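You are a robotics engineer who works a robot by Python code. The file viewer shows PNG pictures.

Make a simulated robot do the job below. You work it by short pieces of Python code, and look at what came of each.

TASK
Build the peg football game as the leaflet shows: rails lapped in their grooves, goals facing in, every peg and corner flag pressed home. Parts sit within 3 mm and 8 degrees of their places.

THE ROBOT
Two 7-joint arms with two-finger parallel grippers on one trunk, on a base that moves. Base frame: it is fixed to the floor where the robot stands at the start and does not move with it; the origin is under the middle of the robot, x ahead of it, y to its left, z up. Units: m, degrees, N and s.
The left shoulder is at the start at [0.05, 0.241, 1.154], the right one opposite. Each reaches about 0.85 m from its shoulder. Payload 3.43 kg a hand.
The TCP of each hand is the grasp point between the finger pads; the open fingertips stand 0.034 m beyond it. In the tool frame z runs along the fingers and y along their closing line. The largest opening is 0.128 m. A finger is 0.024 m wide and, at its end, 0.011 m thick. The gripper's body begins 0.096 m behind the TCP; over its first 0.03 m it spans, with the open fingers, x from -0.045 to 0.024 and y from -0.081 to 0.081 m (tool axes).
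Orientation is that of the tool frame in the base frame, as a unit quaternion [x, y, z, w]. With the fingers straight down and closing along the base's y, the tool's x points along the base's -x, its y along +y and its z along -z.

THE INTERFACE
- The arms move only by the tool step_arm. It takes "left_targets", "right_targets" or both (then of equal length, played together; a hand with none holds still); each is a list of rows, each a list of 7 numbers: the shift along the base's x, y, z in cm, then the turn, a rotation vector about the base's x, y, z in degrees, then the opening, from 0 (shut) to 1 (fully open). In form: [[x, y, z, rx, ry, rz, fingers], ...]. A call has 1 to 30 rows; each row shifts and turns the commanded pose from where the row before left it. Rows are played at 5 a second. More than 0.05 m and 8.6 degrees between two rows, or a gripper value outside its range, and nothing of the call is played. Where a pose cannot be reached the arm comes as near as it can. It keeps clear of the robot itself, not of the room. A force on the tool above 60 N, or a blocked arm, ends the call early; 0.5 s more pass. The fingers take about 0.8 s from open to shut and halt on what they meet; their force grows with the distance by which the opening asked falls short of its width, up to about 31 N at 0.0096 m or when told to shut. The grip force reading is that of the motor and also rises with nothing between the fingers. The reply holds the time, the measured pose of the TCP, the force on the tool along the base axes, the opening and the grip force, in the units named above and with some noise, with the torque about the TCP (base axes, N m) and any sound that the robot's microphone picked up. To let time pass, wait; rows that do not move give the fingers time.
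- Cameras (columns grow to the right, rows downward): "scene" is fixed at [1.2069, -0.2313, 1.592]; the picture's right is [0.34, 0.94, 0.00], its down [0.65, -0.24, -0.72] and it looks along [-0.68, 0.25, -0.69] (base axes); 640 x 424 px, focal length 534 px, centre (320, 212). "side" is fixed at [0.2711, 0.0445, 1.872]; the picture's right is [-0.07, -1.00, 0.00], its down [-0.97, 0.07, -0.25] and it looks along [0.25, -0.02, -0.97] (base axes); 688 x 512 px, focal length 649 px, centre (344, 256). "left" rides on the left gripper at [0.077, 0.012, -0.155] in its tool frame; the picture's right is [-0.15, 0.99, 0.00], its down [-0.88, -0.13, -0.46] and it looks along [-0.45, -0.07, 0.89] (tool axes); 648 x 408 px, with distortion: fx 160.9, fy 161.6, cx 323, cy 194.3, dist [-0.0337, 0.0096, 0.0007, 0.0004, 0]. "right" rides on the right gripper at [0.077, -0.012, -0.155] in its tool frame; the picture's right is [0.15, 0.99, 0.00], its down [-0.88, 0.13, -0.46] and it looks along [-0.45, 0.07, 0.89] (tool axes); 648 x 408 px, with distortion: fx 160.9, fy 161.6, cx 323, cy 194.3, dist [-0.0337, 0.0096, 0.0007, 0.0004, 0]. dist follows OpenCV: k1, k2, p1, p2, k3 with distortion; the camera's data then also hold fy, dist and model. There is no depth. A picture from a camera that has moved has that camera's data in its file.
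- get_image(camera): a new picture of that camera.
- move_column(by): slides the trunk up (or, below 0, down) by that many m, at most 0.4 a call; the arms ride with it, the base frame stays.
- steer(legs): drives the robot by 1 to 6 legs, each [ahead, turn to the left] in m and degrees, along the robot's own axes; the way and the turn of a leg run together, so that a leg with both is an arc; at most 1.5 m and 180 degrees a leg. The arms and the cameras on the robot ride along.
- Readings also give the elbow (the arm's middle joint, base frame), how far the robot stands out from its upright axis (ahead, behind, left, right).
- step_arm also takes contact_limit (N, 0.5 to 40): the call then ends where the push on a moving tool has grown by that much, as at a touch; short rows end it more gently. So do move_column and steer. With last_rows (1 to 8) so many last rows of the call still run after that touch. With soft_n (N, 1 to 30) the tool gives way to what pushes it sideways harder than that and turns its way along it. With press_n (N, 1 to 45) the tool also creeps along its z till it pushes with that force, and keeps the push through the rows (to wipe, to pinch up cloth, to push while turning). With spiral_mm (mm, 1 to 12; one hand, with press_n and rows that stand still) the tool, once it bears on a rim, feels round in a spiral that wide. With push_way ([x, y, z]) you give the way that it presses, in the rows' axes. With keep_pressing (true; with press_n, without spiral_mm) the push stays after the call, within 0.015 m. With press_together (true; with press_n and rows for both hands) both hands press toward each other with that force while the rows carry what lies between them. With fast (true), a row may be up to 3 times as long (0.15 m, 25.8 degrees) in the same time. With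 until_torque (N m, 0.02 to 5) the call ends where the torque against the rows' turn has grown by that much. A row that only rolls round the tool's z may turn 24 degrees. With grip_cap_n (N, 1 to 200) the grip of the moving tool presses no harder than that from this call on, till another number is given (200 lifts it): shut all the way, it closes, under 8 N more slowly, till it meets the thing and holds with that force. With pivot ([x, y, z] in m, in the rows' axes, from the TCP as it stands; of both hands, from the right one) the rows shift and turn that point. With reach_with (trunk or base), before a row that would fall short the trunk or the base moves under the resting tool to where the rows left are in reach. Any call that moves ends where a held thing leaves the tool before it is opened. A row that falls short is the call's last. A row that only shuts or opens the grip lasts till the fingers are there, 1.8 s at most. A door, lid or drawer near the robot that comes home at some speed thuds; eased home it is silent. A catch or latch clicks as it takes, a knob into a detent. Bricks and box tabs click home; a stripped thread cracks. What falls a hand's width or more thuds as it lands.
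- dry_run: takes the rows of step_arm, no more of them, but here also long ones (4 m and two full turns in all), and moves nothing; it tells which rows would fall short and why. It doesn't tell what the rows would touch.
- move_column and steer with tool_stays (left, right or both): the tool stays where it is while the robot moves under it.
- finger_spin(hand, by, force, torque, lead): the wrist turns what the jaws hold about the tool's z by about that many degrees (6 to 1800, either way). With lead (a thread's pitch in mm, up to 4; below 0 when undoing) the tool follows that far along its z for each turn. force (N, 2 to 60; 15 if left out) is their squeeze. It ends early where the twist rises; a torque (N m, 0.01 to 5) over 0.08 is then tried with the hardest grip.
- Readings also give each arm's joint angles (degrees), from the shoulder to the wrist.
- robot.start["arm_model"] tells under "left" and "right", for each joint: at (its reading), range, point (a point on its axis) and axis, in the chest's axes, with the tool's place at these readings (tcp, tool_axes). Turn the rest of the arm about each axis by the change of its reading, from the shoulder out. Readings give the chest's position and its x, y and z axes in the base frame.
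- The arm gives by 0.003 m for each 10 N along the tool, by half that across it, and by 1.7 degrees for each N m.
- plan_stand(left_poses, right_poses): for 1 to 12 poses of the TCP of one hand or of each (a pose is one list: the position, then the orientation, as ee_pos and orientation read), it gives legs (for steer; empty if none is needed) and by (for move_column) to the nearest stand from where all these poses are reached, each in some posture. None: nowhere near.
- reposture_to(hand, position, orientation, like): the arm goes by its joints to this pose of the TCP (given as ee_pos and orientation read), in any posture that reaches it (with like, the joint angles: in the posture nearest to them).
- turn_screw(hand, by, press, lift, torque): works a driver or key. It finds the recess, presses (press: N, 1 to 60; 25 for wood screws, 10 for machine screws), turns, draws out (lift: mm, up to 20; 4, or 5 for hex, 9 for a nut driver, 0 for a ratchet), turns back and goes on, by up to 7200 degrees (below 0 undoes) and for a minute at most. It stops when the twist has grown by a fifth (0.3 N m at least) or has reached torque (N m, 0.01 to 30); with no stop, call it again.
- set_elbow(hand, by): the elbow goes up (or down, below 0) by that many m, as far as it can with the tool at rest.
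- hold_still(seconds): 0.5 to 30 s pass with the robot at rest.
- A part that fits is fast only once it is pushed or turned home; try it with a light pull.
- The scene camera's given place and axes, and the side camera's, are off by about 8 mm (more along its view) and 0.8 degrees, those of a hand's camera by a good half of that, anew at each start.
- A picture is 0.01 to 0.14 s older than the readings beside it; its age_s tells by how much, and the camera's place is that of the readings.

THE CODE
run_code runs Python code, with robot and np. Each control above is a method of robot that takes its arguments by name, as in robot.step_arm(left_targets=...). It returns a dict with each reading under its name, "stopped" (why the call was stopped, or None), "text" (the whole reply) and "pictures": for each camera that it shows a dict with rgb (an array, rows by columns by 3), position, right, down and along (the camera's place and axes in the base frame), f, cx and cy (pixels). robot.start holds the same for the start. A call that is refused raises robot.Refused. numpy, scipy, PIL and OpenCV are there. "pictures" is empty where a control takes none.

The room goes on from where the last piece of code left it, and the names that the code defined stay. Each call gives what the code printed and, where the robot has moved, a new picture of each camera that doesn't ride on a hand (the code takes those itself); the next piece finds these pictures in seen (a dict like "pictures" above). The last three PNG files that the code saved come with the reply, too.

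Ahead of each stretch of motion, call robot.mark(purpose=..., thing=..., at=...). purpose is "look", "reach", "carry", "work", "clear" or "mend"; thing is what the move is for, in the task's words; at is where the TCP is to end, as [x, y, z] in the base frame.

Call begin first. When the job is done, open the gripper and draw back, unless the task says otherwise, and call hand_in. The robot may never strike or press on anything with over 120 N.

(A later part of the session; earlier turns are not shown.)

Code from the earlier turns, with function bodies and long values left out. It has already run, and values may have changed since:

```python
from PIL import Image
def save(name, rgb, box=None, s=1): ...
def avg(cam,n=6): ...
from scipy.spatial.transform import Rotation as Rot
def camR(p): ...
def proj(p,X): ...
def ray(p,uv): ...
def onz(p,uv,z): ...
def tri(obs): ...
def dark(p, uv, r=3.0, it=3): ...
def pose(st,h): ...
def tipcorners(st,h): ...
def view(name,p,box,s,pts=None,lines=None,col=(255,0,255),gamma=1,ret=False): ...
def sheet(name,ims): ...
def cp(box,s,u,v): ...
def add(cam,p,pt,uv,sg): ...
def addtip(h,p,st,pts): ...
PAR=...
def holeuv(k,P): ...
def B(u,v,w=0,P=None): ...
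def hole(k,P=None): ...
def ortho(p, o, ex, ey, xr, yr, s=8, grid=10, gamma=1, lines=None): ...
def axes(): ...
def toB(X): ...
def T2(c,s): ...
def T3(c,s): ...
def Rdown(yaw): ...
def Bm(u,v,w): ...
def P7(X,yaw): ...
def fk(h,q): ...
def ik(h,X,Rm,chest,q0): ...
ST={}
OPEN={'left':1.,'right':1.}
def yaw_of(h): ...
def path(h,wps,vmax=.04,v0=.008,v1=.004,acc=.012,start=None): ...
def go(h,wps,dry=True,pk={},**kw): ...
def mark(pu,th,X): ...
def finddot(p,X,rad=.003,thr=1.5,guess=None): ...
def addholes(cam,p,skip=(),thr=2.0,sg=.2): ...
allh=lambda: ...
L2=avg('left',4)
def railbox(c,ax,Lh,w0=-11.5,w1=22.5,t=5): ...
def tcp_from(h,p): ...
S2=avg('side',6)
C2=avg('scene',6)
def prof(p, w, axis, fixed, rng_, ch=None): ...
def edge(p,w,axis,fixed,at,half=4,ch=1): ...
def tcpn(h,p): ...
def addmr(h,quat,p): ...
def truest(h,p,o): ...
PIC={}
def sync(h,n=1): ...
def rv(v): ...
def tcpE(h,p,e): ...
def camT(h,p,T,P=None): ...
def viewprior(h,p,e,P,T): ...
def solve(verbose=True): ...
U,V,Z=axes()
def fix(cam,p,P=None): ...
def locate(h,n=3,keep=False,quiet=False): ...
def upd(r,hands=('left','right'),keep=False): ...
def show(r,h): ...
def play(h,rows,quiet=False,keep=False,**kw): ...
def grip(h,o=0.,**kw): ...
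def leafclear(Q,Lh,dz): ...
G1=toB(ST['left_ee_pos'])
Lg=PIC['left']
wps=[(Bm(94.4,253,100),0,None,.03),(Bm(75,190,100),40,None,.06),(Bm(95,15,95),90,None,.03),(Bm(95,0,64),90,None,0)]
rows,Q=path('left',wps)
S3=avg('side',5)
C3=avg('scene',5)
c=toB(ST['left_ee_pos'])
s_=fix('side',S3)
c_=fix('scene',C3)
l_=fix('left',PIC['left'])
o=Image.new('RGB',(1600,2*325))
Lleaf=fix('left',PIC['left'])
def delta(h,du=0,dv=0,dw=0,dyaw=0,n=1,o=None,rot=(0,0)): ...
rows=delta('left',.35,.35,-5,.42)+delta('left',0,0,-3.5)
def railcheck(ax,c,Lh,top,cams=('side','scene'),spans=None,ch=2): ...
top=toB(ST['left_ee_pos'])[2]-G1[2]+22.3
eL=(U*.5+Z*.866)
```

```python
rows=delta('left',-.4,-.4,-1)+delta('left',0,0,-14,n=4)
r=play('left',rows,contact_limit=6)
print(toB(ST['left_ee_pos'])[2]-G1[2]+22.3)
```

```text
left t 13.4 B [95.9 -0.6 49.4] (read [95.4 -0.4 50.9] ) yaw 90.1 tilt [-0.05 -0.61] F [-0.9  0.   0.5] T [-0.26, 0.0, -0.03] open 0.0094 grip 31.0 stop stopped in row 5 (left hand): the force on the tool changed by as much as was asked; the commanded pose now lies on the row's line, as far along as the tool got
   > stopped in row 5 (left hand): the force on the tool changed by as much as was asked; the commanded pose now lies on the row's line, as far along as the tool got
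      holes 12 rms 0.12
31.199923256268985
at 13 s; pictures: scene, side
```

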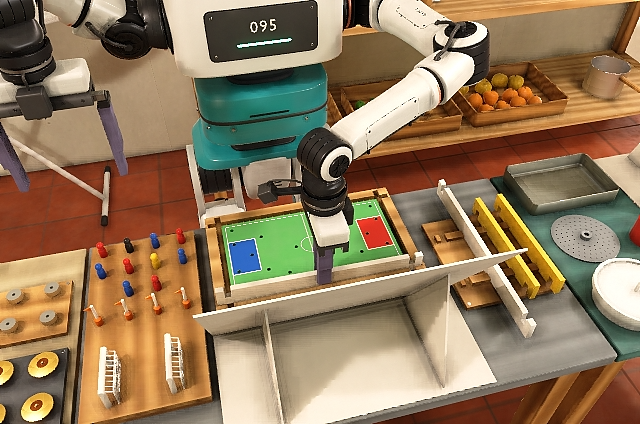

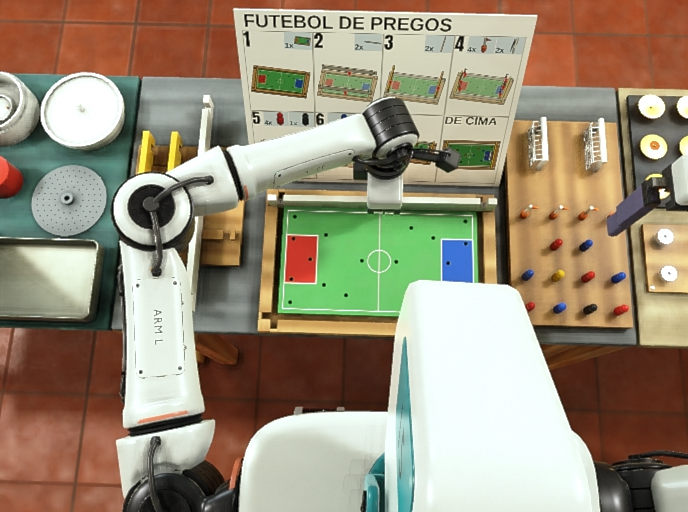

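```python
s_=fix('side',avg('side',5)); c_=fix('scene',avg('scene',5))
o=Image.new('RGB',(1600,3*325))
o.paste(ortho(c_,Bm(100,0,0),-V,Z,(-200,200),(-25,55),s=4),(0,0))
o.paste(ortho(s_,Bm(0,0,31),-V,U,(-200,200),(55,135),s=4),(0,325))
o.paste(ortho(c_,Bm(0,0,31),-V,U,(-200,200),(55,135),s=4),(0,650))
o.save('a.png')
sheet('b.png',[ortho(c_,Bm(100,0,0),-V,Z,(-200,-140),(-20,50),s=12),ortho(c_,Bm(100,0,0),-V,Z,(140,200),(-20,50),s=12)])
for p in(s_,c_):
    print([[edge(p,w,'u',f_,a,ch=2) for a in(90,100)] for f_,w in(((-150,-110),33),((110,150),29))],[edge(p,w,'v',(94,97),a,ch=2) for a,w in((-185,34),(-160,34),(160,28),(185,28))])
```

```text
[[90.71, 100.9], [89.48, 99.87]] [-186.66, -159.88, 158.93, 184.46]
[[89.18, 99.25], [91.52, 101.55]] [-187.28, -160.87, 158.08, 183.42]
at 13 s; pictures: a.png, b.png
```

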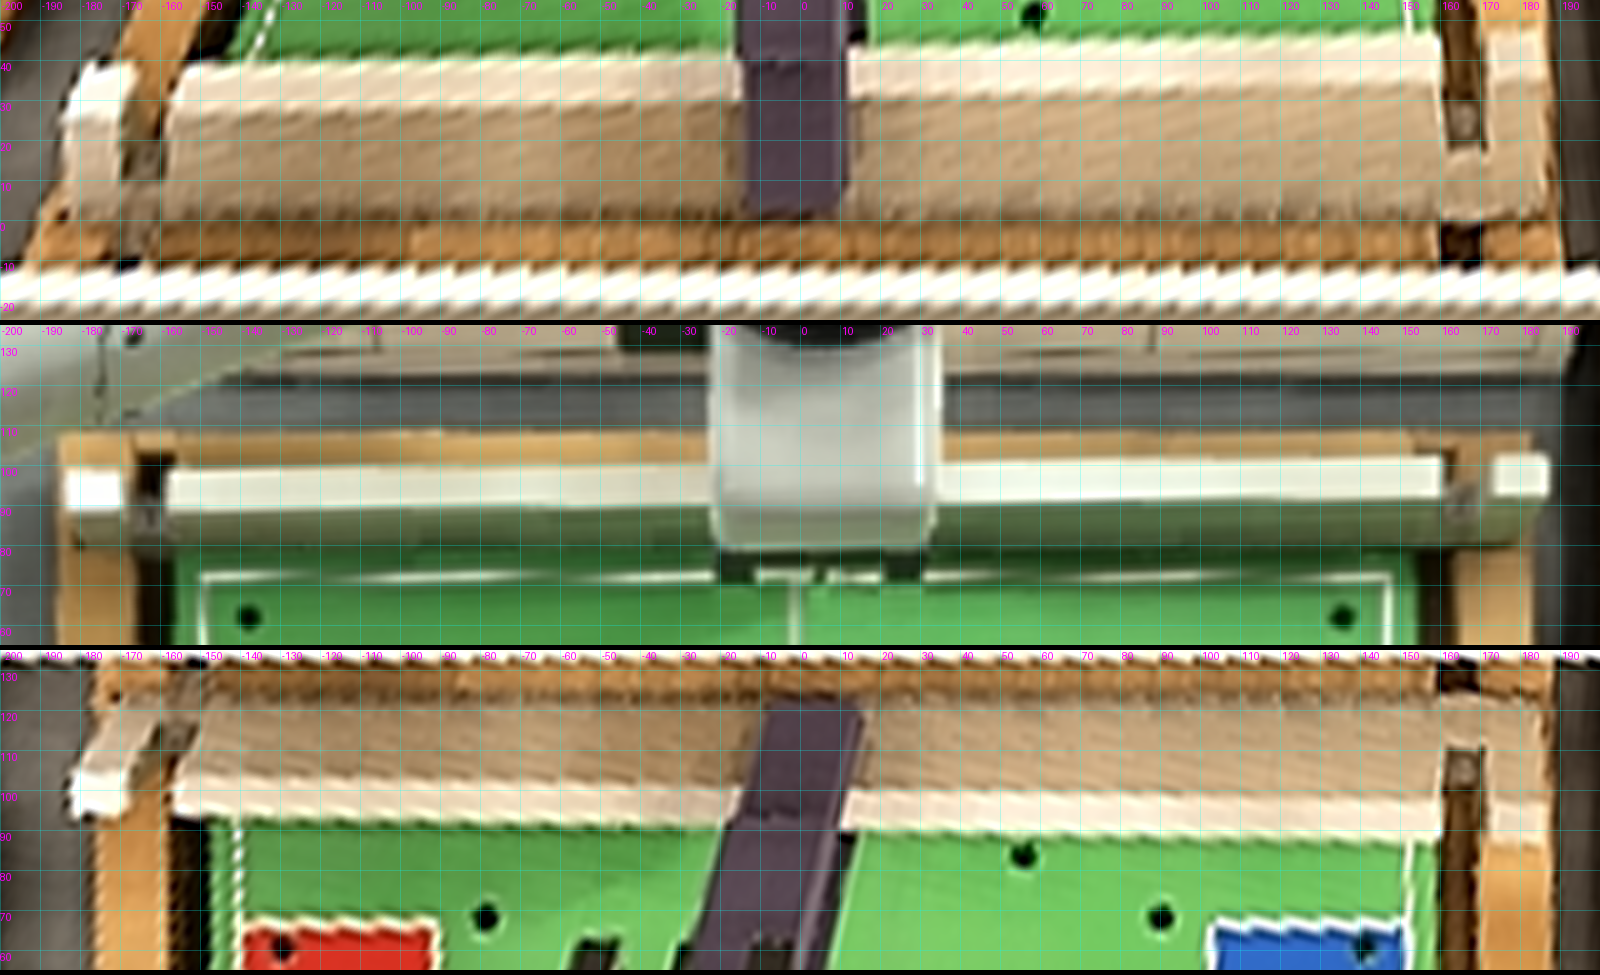

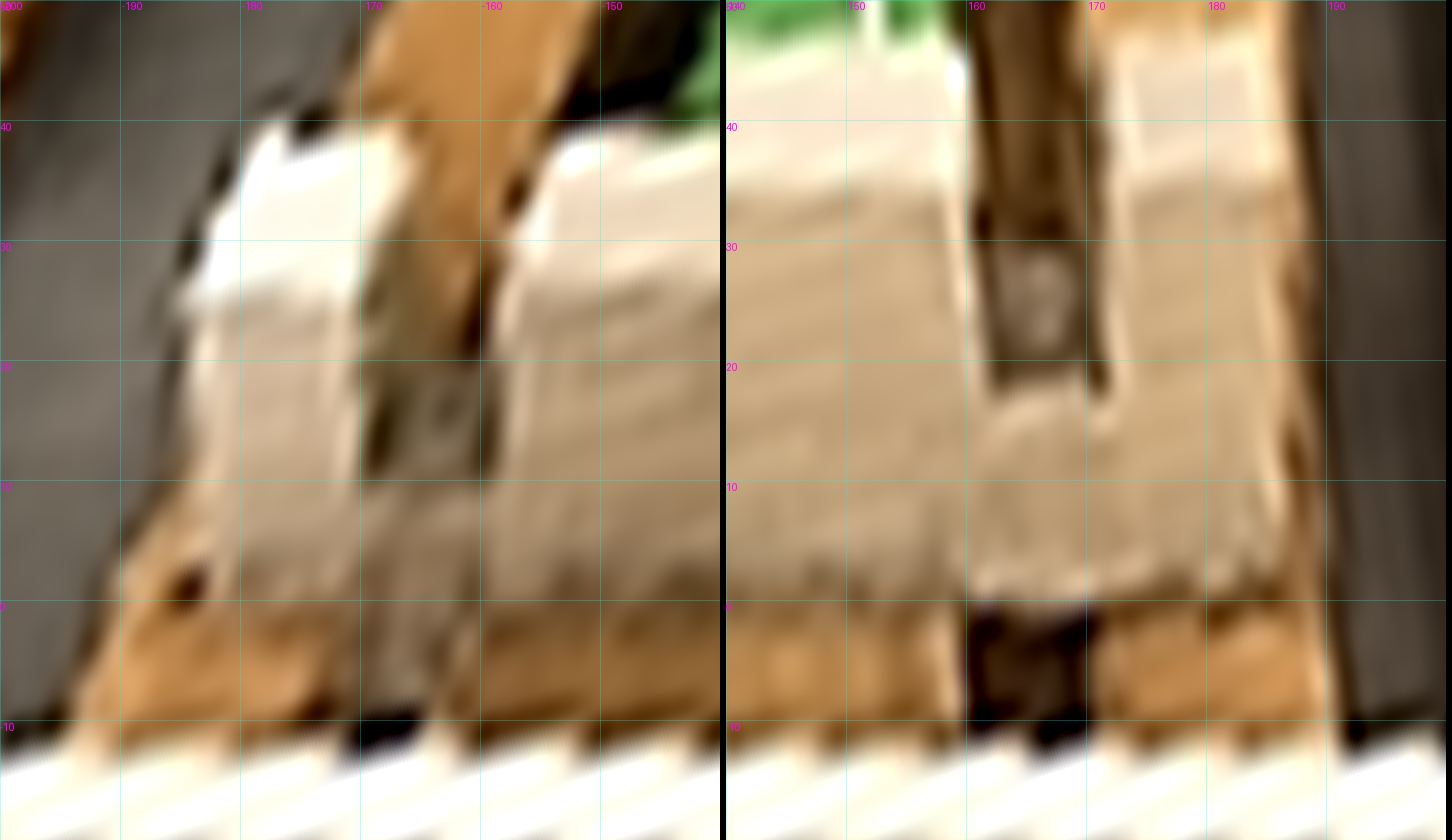

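```python
mark('work','first long white rail',Bm(95,0,44))
r=play('left',delta('left',-.1,1.3,0,n=1)+delta('left',0,0,-8,n=3),contact_limit=8)
print(toB(ST['left_ee_pos'])[2]-G1[2]+22.3)
def railviews(u):
    s_=fix('side',avg('side',5)); c_=fix('scene',avg('scene',5))
    o=Image.new('RGB',(1600,2*325))
    o.paste(ortho(c_,Bm(u+5,0,0),-V,Z,(-200,200),(-25,55),s=4),(0,0))
    o.paste(ortho(s_,Bm(0,0,26),-V,U,(-200,200),(u-40,u+40),s=4),(0,325))
    o.save('a.png')
    sheet('b.png',[ortho(c_,Bm(u+5,0,0),-V,Z,(-200,-140),(-20,50),s=12),ortho(c_,Bm(u+5,0,0),-V,Z,(140,200),(-20,50),s=12)])
railviews(95)
```

```text
left t 14.4 B [95.2  0.7 44.1] (read [94.1  0.9 44.9] ) yaw 90.17 tilt [0.17 0.44] F [ 0.2 -0.5  7.2] T [0.27, -0.02, -0.02] open 0.0094 grip 31.0 stop None
      holes 11 rms 0.15
25.903667264132306
at 14 s; pictures: scene, side, a.png, b.png
```

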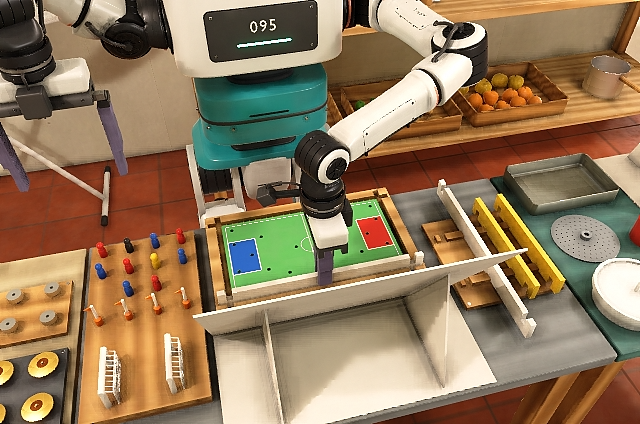

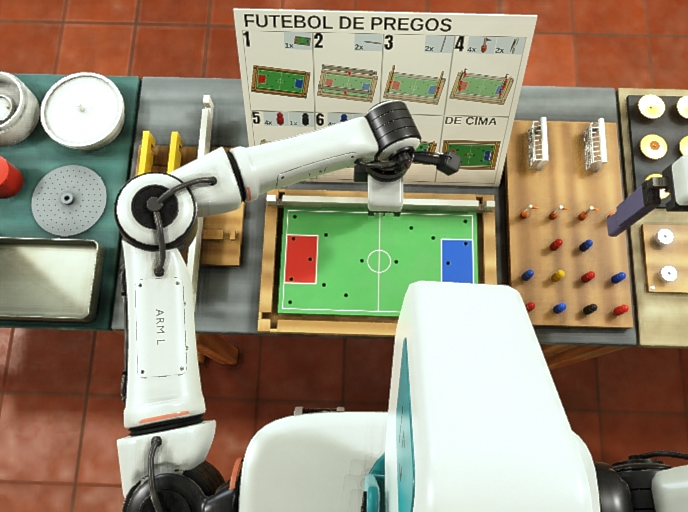

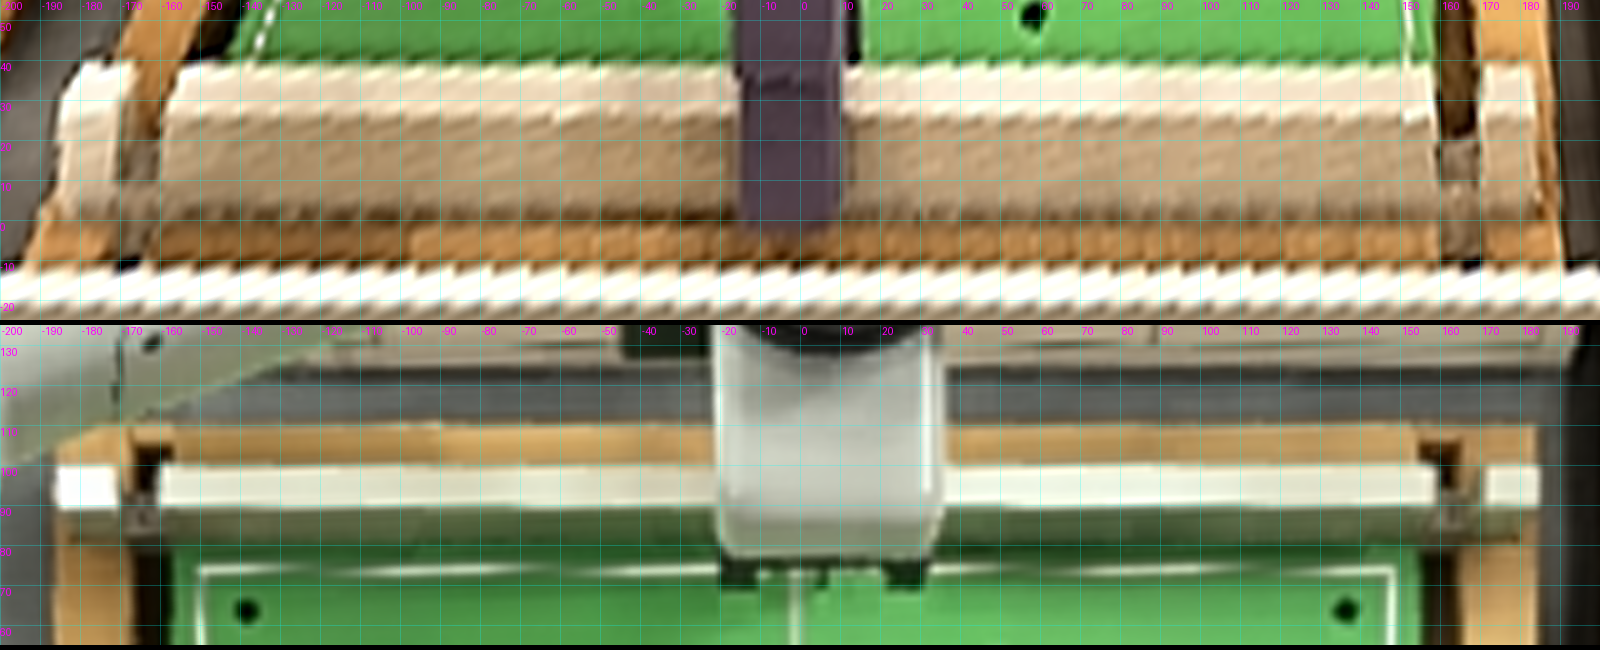

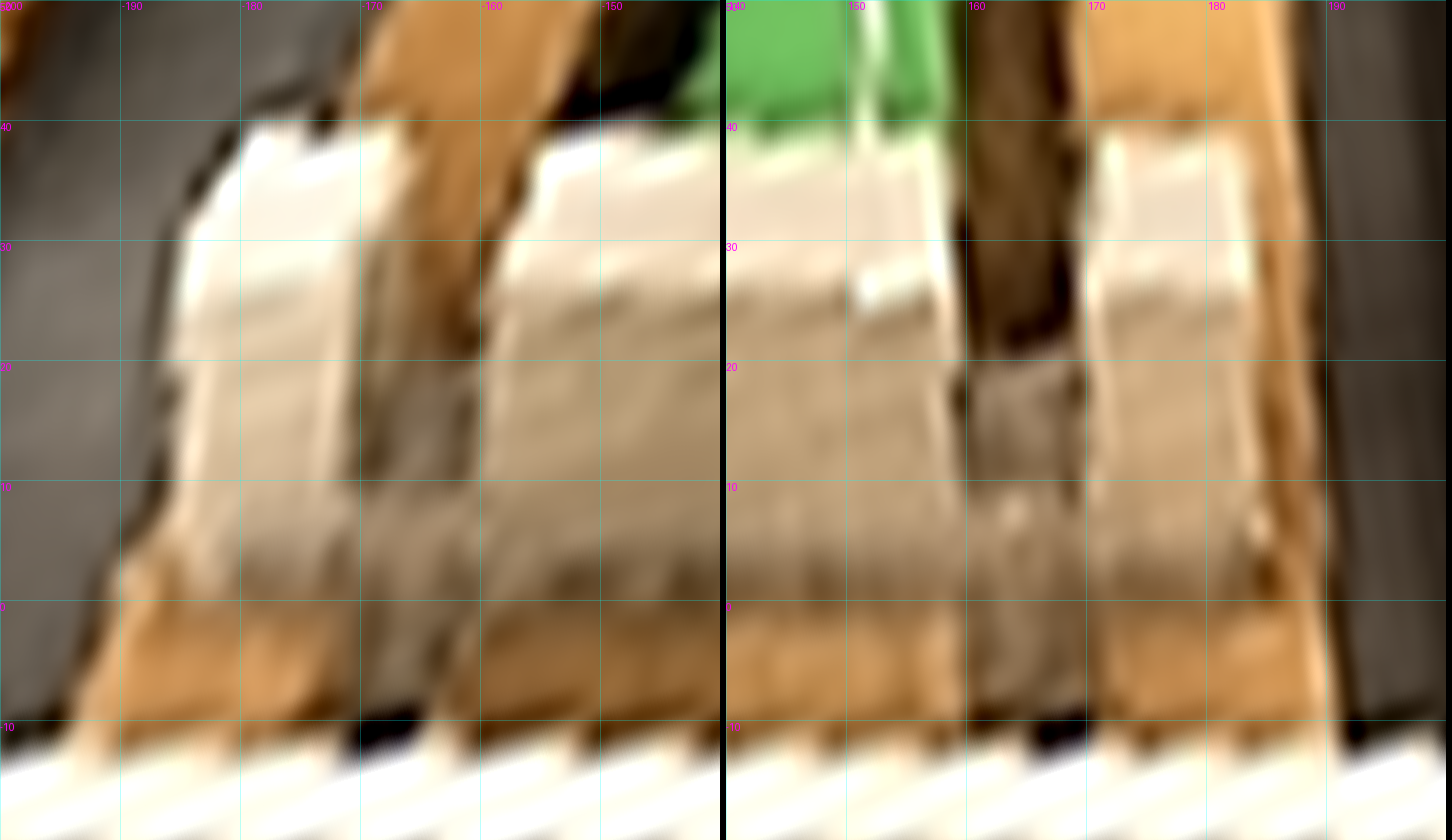

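```python
s_=fix('side',avg('side',6)); c_=fix('scene',avg('scene',6))
for nm,p in(('side',s_),('scene',c_)):
    print(nm,'rail',[edge(p,26,'v',(93,97),a,half=3,ch=2) for a in(-184,-170,-159.5,160,171,185.5)])
for nm,p in(('side0',fix('side',S2)),('scene0',fix('scene',C2))):
    print(nm,'cross',[edge(p,0,'v',(104,111),a,half=3) for a in(-170,-160,160,170)],[edge(p,0,'v',(-111,-104),a,half=3) for a in(-170,-160,160,170)],'ends',[edge(p,0,'v',(92,97),a,half=3) for a in(-185.3,185.3)],[edge(p,0,'v',(-98,-93),a,half=3) for a in(-185.3,185.3)])
sheet('a.png',[ortho(fix('left',L2),Bm(0,160,0),U,Z,(-40,40),(-20,10),s=10,gamma=.6),ortho(fix('scene',C2),Bm(90,0,0),-V,Z,(-40,40),(-20,10),s=10,gamma=.6)])
```

```text
side rail [-184.9, -171.31, -159.06, 160.5, 170.9, 186.0]
scene rail [-183.92, -170.11, -158.72, 159.19, 170.47, 186.17]
side0 cross [-170.45, -159.48, 159.74, 170.15] [-169.32, -159.54, 159.43, 170.57] ends [-185.34, 185.07] [-183.45, 185.07]
scene0 cross [-170.16, -159.7, 160.15, 170.74] [-170.24, -159.73, 159.68, 170.18] ends [-185.66, 185.69] [-184.99, 185.67]
at 14 s; pictures: a.png
```

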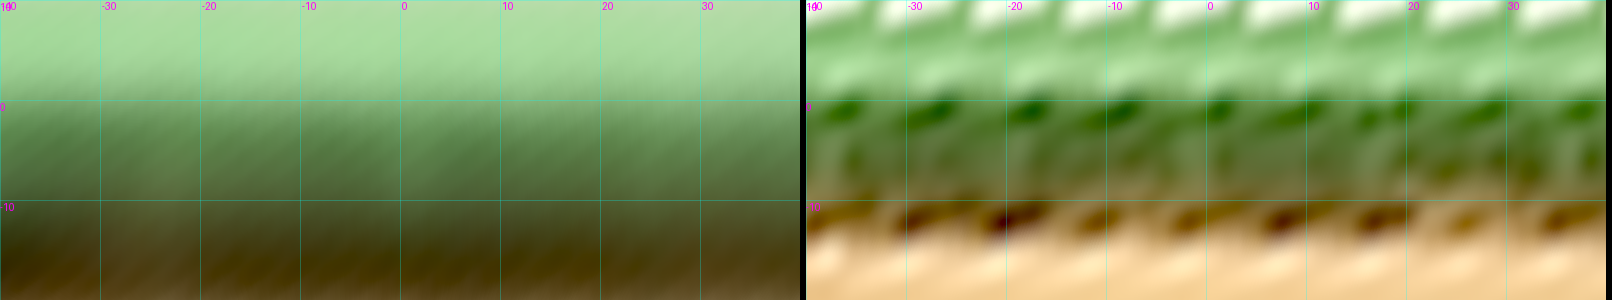

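```python
r=play('left',delta('left',0,-.45,-2.2,n=1)+delta('left',n=1))
c=toB(ST['left_ee_pos'])
mark('clear','first long white rail',Bm(95,0,90))
r=play('left',delta('left',0,0,2,o=.032),quiet=True)
r=grip('left',.032,quiet=True) if ST['left_opening']<.02 else r
show(r,'left')
mark('reach','second long white rail',Bm(94.4,301,39.5))
rows=go('left',[(Bm(95,0,100),90,None,.03),(Bm(85,160,112),40,None,.06),(Bm(94.4,301,95),0,None,.03),(Bm(94.4,301,39.5),0,None,0)])
r=play('left',rows,keep=True)
```

```text
left t 14.9 B [95.3  0.7 44.1] (read [94.1  0.9 44.9] ) yaw 90.17 tilt [0.18 0.41] F [-0.2  0.6 10.9] T [0.33, 0.02, 0.0] open 0.0094 grip 30.4 stop None
      holes 11 rms 0.14
left t 15.6 B [95.4  1.  40.4] (read [94.7  1.4 41.1] ) yaw 90.2 tilt [-0.09  0.26] F [ 0.2  0.9 -0.4] T [-0.02, 0.02, -0.04] open 0.0321 grip 0.0 stop None
      holes 10 rms 0.17
17 rows; dry: every row is in reach
left t 19.3 B [ 93.5 301.9  40.3] (read [ 91.4 302.7  39.6] ) yaw 0.07 tilt [-0.41 -0.12] F [-0.7  0.3  0.1] T [0.01, -0.01, 0.05] open 0.0321 grip 0.1 stop None
      holes 13 rms 0.14
at 19 s; pictures: scene, side
```

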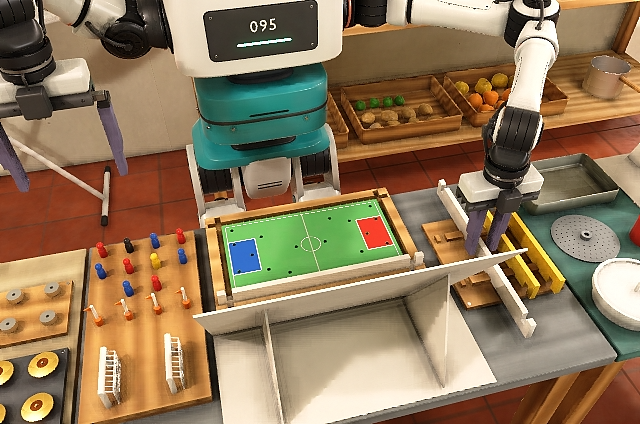

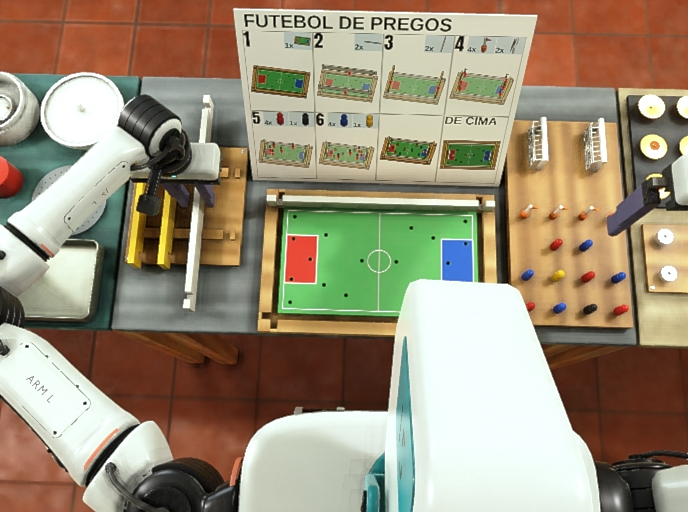

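```python
def trim(h,X,yaw,o=None,gain=1.):
    p0,R0_=pose(ST,h); Rn=Rdown(yaw+np.degrees(PAR['byaw']))
    return [[*map(float,(X-p0)*100*gain),*map(float,gain*np.degrees(Rot.from_matrix(Rn@R0_.T).as_rotvec())),OPEN[h] if o is None else o/.128]]
def shut(o=0): return [[0,0,0,0,0,0,o/.128]]
r=play('left',trim('left',Bm(94.4,301.2,40),0)+shut())
G2=toB(ST['left_ee_pos']); gy=yaw_of('left')-np.degrees(PAR['byaw'])
sd=solve(False); U,V,Z=axes(); locate('left'); G2=toB(ST['left_ee_pos']); print(G2)
s_=fix('side',avg('side',4)); print([edge(s_,22.3,'u',(300,304),a) for a in(-90,-75.5,-64.5,280)],[edge(s_,26,'v',(93,97),a,half=3,ch=2) for a in(-184.5,-170.5,-159.5,160,171,185.5)])
off=G2[0]-94.3
wps=[(Bm(94.4,301,105),0,None,.03),(Bm(20,225,108),35,None,.08),(Bm(-90,20+off,95),90,None,.03),(Bm(-94.7,off,G2[2]+11.7+6),90,None,0)]
rows,Q=path('left',wps); print(len(rows),'clear',leafclear(Q,185,-53)); print(np.c_[[toB(q[:3]) for q in Q],Q[:,3]].round())
print(robot.dry_run(left_targets=rows)['text'])
```

```text
left t 20.2 B [ 94.3 301.9  41. ] (read [ 92.8 302.3  41.7] ) yaw 0.06 tilt [ 0.07 -0.11] F [0.  0.6 1.1] T [0.01, 0.03, 0.02] open 0.0092 grip 31.4 stop None
      holes 13 rms 0.13
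[ 94.329  301.961   40.9654]
[-90.39, -75.96, -64.68, 279.29] [-184.89, -170.05, -158.91, 160.11, 170.52, 185.55]
17 clear 79.3
[[ 94. 302.  54.  -6.]
 [ 94. 301.  77.  -6.]
 [ 84. 291. 103.  -1.]
 [ 68. 274. 106.   6.]
 [ 52. 257. 107.  14.]
 [ 36. 238. 107.  22.]
 [ 20. 217. 107.  29.]
 [  4. 193. 106.  37.]
 [-11. 167. 104.  45.]
 [-26. 139. 103.  52.]
 [-42. 110. 101.  60.]
 [-57.  82.  99.  67.]
 [-72.  53.  97.  75.]
 [-85.  27.  92.  81.]
 [-92.  11.  78.  84.]
 [-94.   4.  65.  84.]
 [-95.   0.  59.  84.]]
every row is in reach
at 20 s; pictures: scene, side
```

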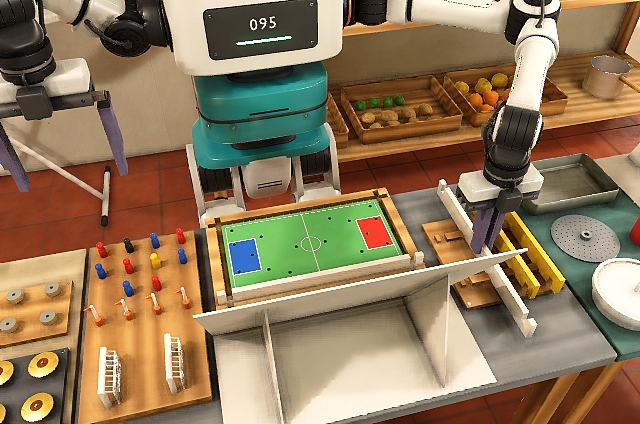

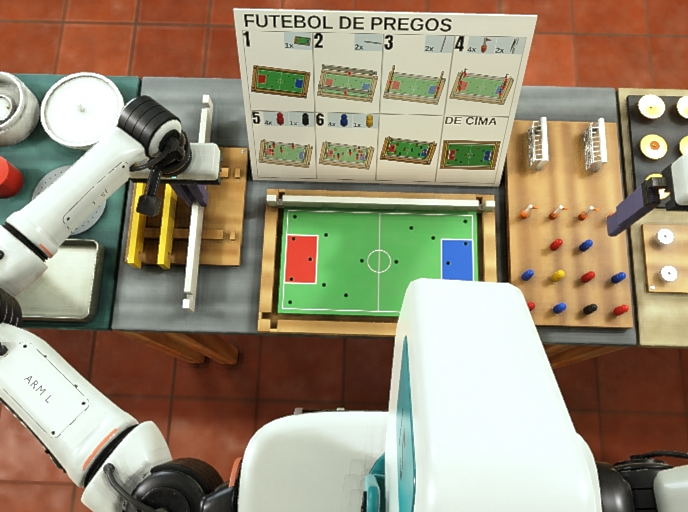

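```python
mark('carry','second long white rail',Bm(-95,0,44.5))
r=play('left',rows,keep=True)
top=toB(ST['left_ee_pos'])[2]-G2[2]+22.3; print(top)
pp=railcheck('v',(-95,0),185,top)
for nm,p in pp.items(): print(nm,[edge(p,top,'v',(-97,-93),a,half=3,ch=2) for a in(-185,-170.5,-159.5,159.5,170.5,185)])
l_=fix('left',PIC['left']); print([[edge(l_,top,'u',f_,a,ch=2) for a in(-100,-90)] for f_ in((-130,-110),(-90,-70),(-50,-30))])
o=Image.new('RGB',(1600,2*325)); 
for i,p in enumerate(pp.values()): o.paste(ortho(p,B(0,0,top*1e-3),-V,U,(-200,200),(-135,-55),s=4),(0,325*i))
o.save('b.png')
```

```text
left t 24.0 B [-93.7  -2.1  58. ] (read [-93.3  -1.5  58.4] ) yaw 89.79 tilt [-0.18  0.14] F [-0.2 -0.6 -0.7] T [-0.02, -0.02, -0.01] open 0.0092 grip 31.3 stop None
      holes 11 rms 0.07
39.317098870068406
side ends [-185.75, 183.6] sides [[-101.38, -88.71], [-99.49, -89.58], [-98.8, -88.51], [-98.58, -88.24]] mid [-95.04 -94.54 -93.66 -93.41]
scene ends [-186.57, 183.91] sides [[-98.84, -88.07], [-98.73, -88.55], [-98.51, -87.93], [-98.34, -89.49]] mid [-93.46 -93.64 -93.22 -93.92]
side [-184.17, -171.41, -160.35, 158.08, 169.42, 183.73]
scene [-186.59, -171.45, -159.76, 157.63, 169.75, 183.88]
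[[-100.2, -88.94], [-100.16, -89.82], [-100.08, -89.78]]
at 24 s; pictures: scene, side, b.png
```

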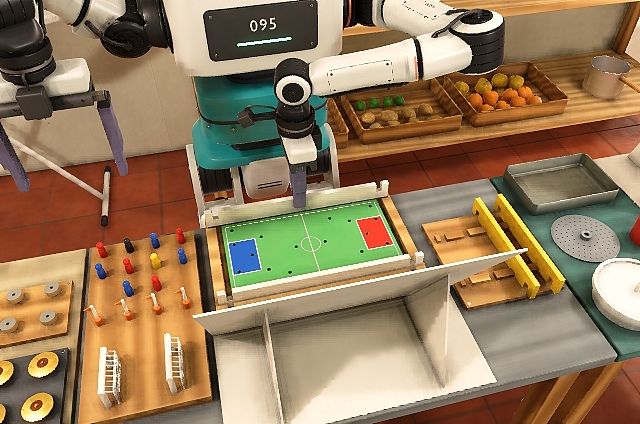

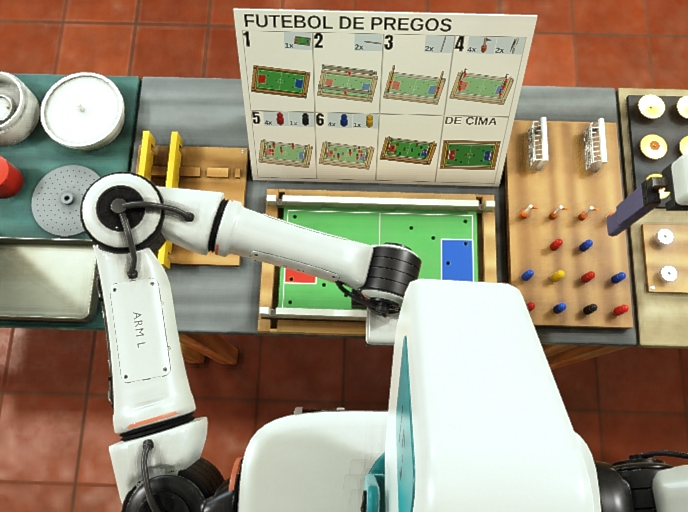

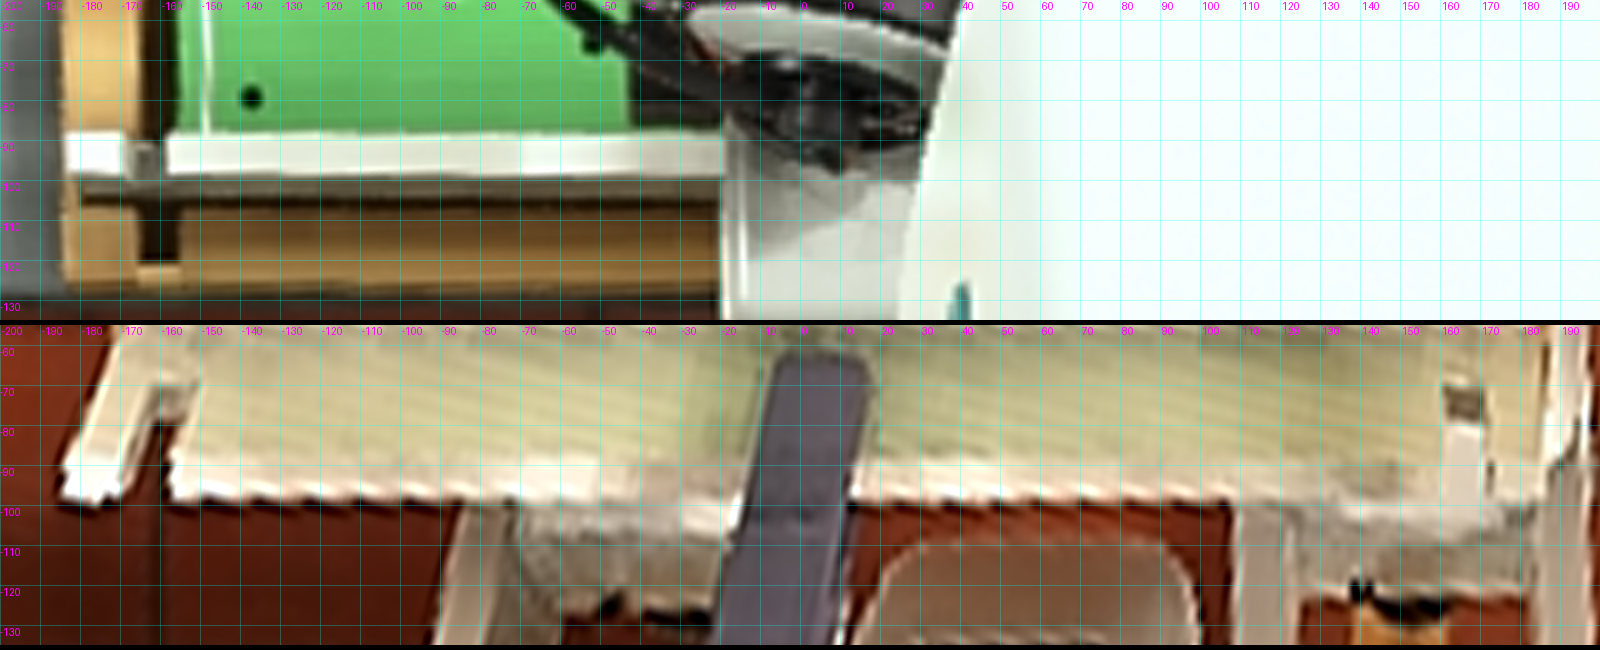

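```python
r=play('left',delta('left',-.9,1.7,-3,.27)+delta('left'),keep=True)
top=toB(ST['left_ee_pos'])[2]-G2[2]+22.3; print(top)
pp=railcheck('v',(-95,0),185,top)
for nm,p in pp.items(): print(nm,[edge(p,top,'v',(-97,-93),a,half=3,ch=2) for a in(-185,-170.5,-159.5,159.5,170.5,185)])
l_=fix('left',PIC['left']); print([[edge(l_,top,'u',f_,a,ch=2) for a in(-100,-90)] for f_ in((-130,-110),(-90,-70),(-50,-30))])
```

```text
left t 24.6 B [-94.9  -0.2  54.8] (read [-95.5  -0.5  55.4] ) yaw 90.28 tilt [-0.19  0.04] F [-0.1  0.1 -0.1] T [0.01, 0.03, 0.03] open 0.0092 grip 30.7 stop None
      holes 11 rms 0.1
36.107354788928916
side ends [-183.23, 185.15] sides [[-102.12, -90.64], [-101.92, -90.05], [-100.42, -88.02], [-100.58, -88.01]] mid [-96.38 -95.98 -94.22 -94.3 ]
scene ends [-185.06, 185.28] sides [[-99.94, -89.22], [-99.4, -89.14], [-100.07, -89.34], [-100.31, -88.73]] mid [-94.58 -94.27 -94.7  -94.52]
side [-183.38, -171.22, -158.84, 159.5, 170.61, 185.15]
scene [-185.04, -171.26, -158.61, 159.28, 169.38, 185.28]
[[-100.4, -88.79], [-100.61, -89.85], [-100.89, -89.94]]
at 25 s; pictures: scene, side
```

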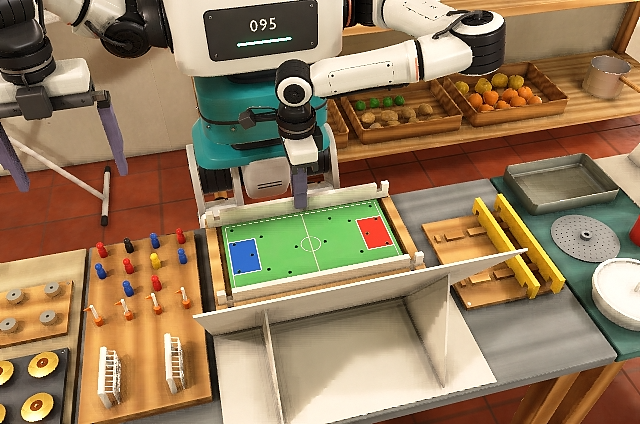

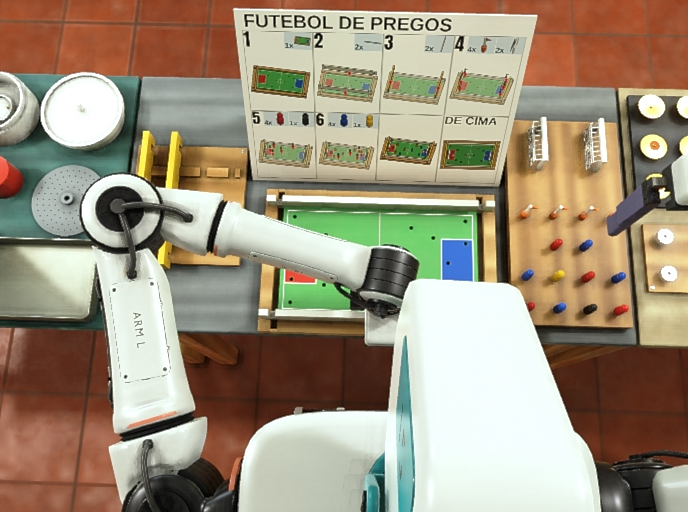

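```python
mark('work','second long white rail',Bm(-95,0,44.5))
r=play('left',delta('left',0,0.1,-1,-.1)+delta('left',0,0,-12,n=4),contact_limit=8)
print(toB(ST['left_ee_pos'])[2]-G2[2]+22.3); railviews(-95)
```

```text
left t 26.5 B [-94.5  -0.1  44.6] (read [-95.1  -0.2  46.2] ) yaw 90.12 tilt [-0.17 -0.02] F [-0.7 -0.3  0.4] T [0.09, -0.02, -0.02] open 0.0092 grip 30.9 stop stopped in row 5 (left hand): the force on the tool changed by as much as was asked; the commanded pose now lies on the row's line, as far along as the tool got
   > stopped in row 5 (left hand): the force on the tool changed by as much as was asked; the commanded pose now lies on the row's line, as far along as the tool got
      holes 11 rms 0.09
25.965909834525636
at 26 s; pictures: scene, side, a.png, b.png
```

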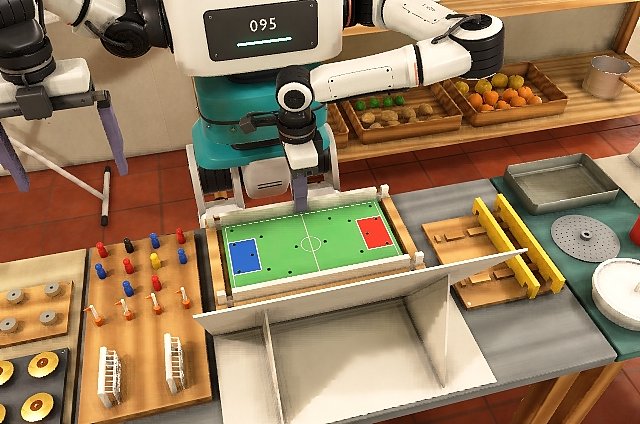

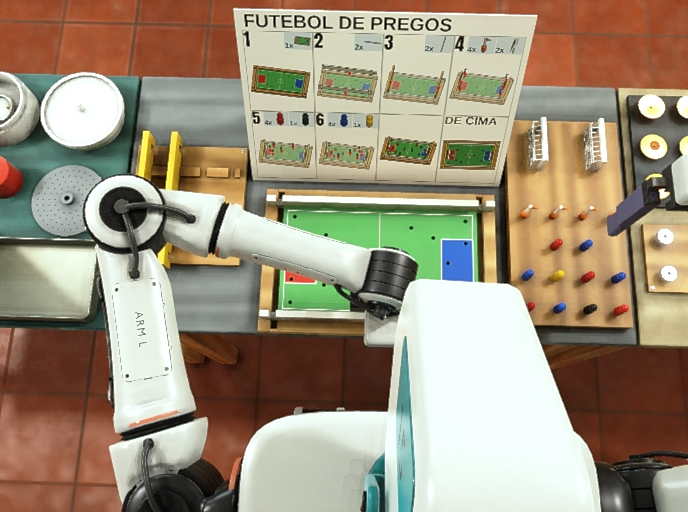

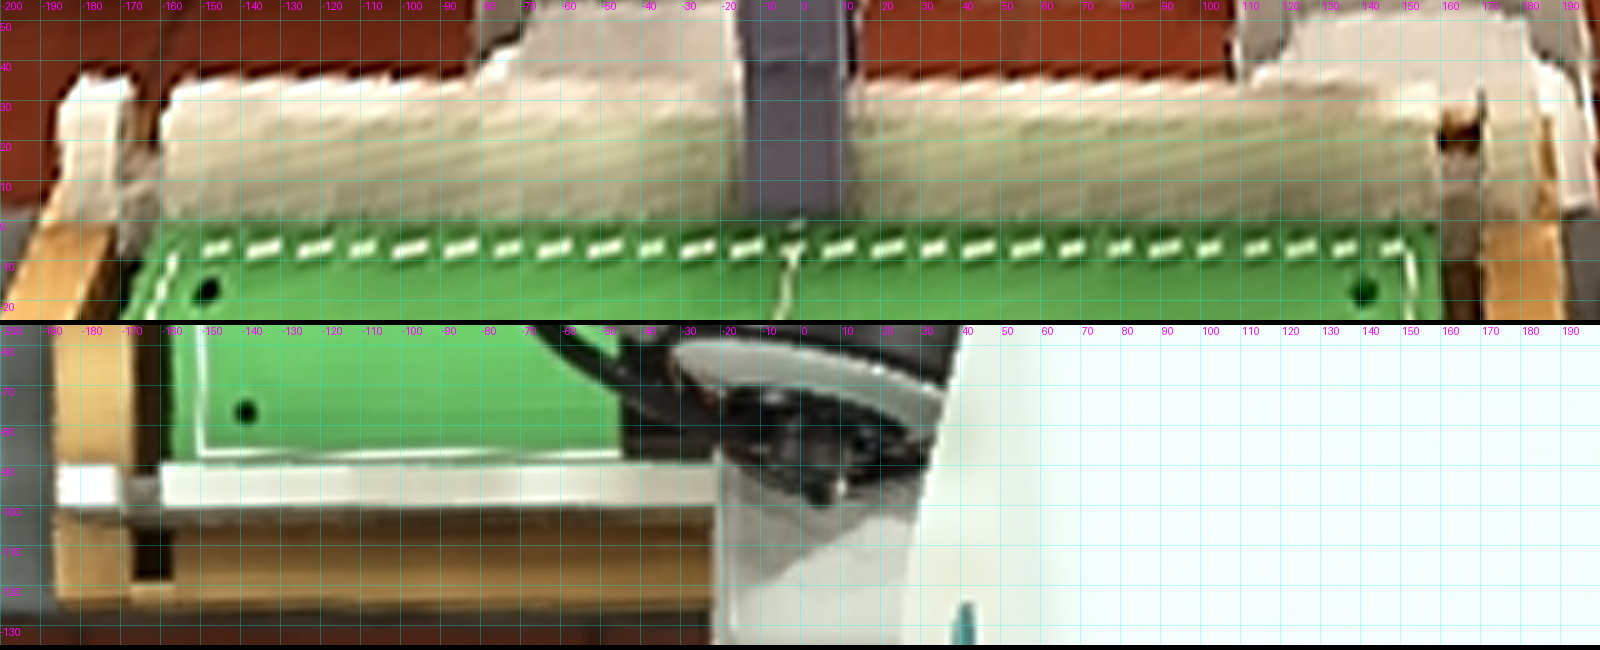

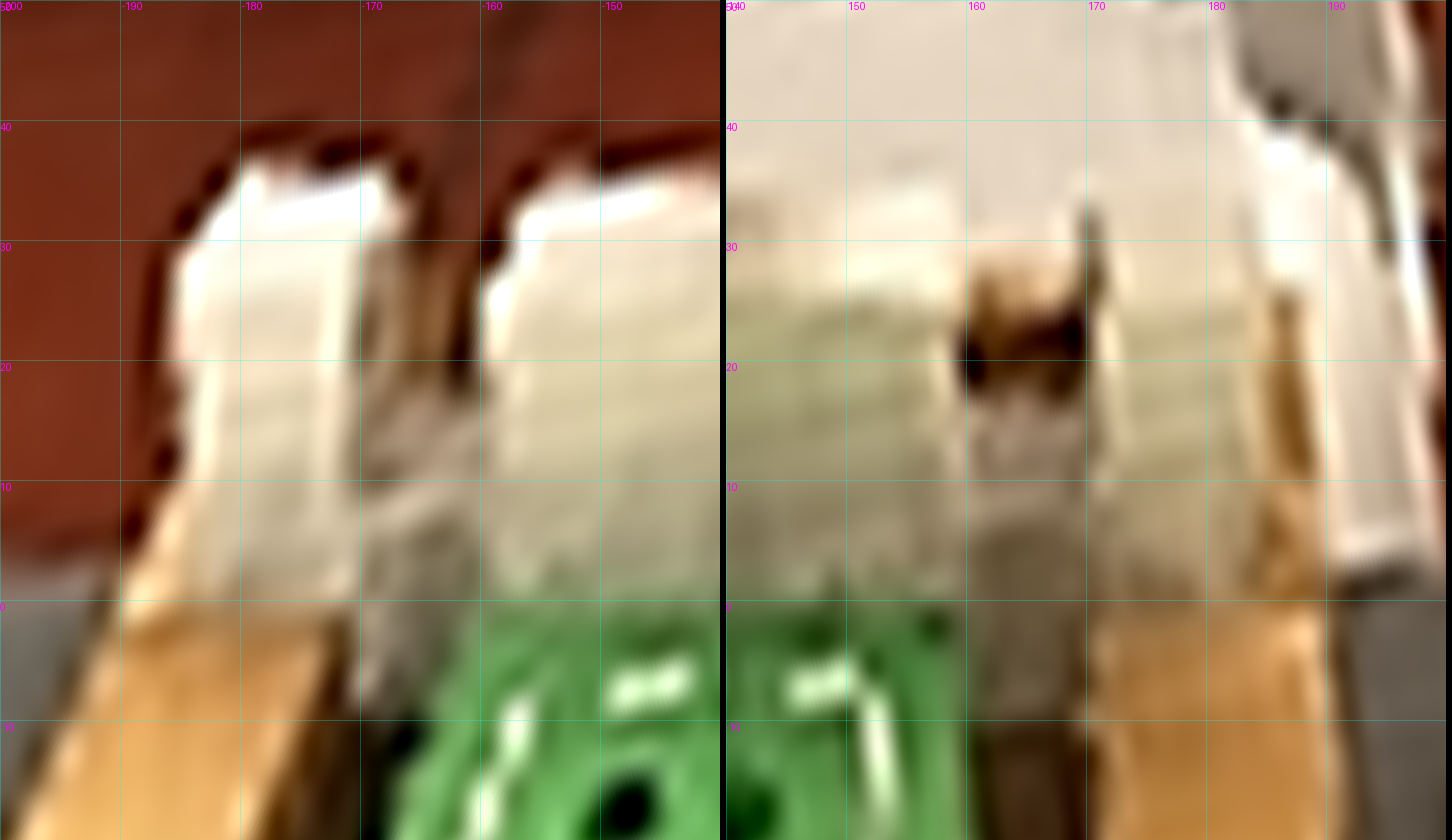

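```python
mark('clear','second long white rail',Bm(-95,0,90))
r=grip('left',.032,quiet=True)
mark('reach','first short yellow rail',Bm(94.4,349,40))
rows=go('left',[(Bm(-95,0,100),90,None,.03),(Bm(10,190,112),42,None,.08),(Bm(94.4,349,95),0,None,.03),(Bm(94.4,349,39.5),0,None,0)])
r=play('left',rows,keep=True)
l_=fix('left',PIC['left']); print([edge(l_,22.3,'u',(v-2,v+2),-20.5) for v in(349,397)],[[edge(l_,22.3,'v',f_,a) for a in(344,354)] for f_ in((-15,10),(30,60))])
view('a.png',l_,(180,0,460,240),5,allh(),[railbox((94.4,v),'u',Lh)[0] for v,Lh in((349,115),(397,115))])
```

```text
17 rows; dry: every row is in reach
left t 31.0 B [ 93.6 351.7  38.5] (read [ 94.2 351.7  38.3] ) yaw 0.1 tilt [-0.19  0.1 ] F [-0.2 -0.7 -0.5] T [0.02, 0.03, -0.03] open 0.032 grip 0.1 stop None
      holes 9 rms 0.08
[-20.32, -20.28] [[344.28, 355.65], [344.2, 355.41]]
at 31 s; pictures: scene, side, a.png
```

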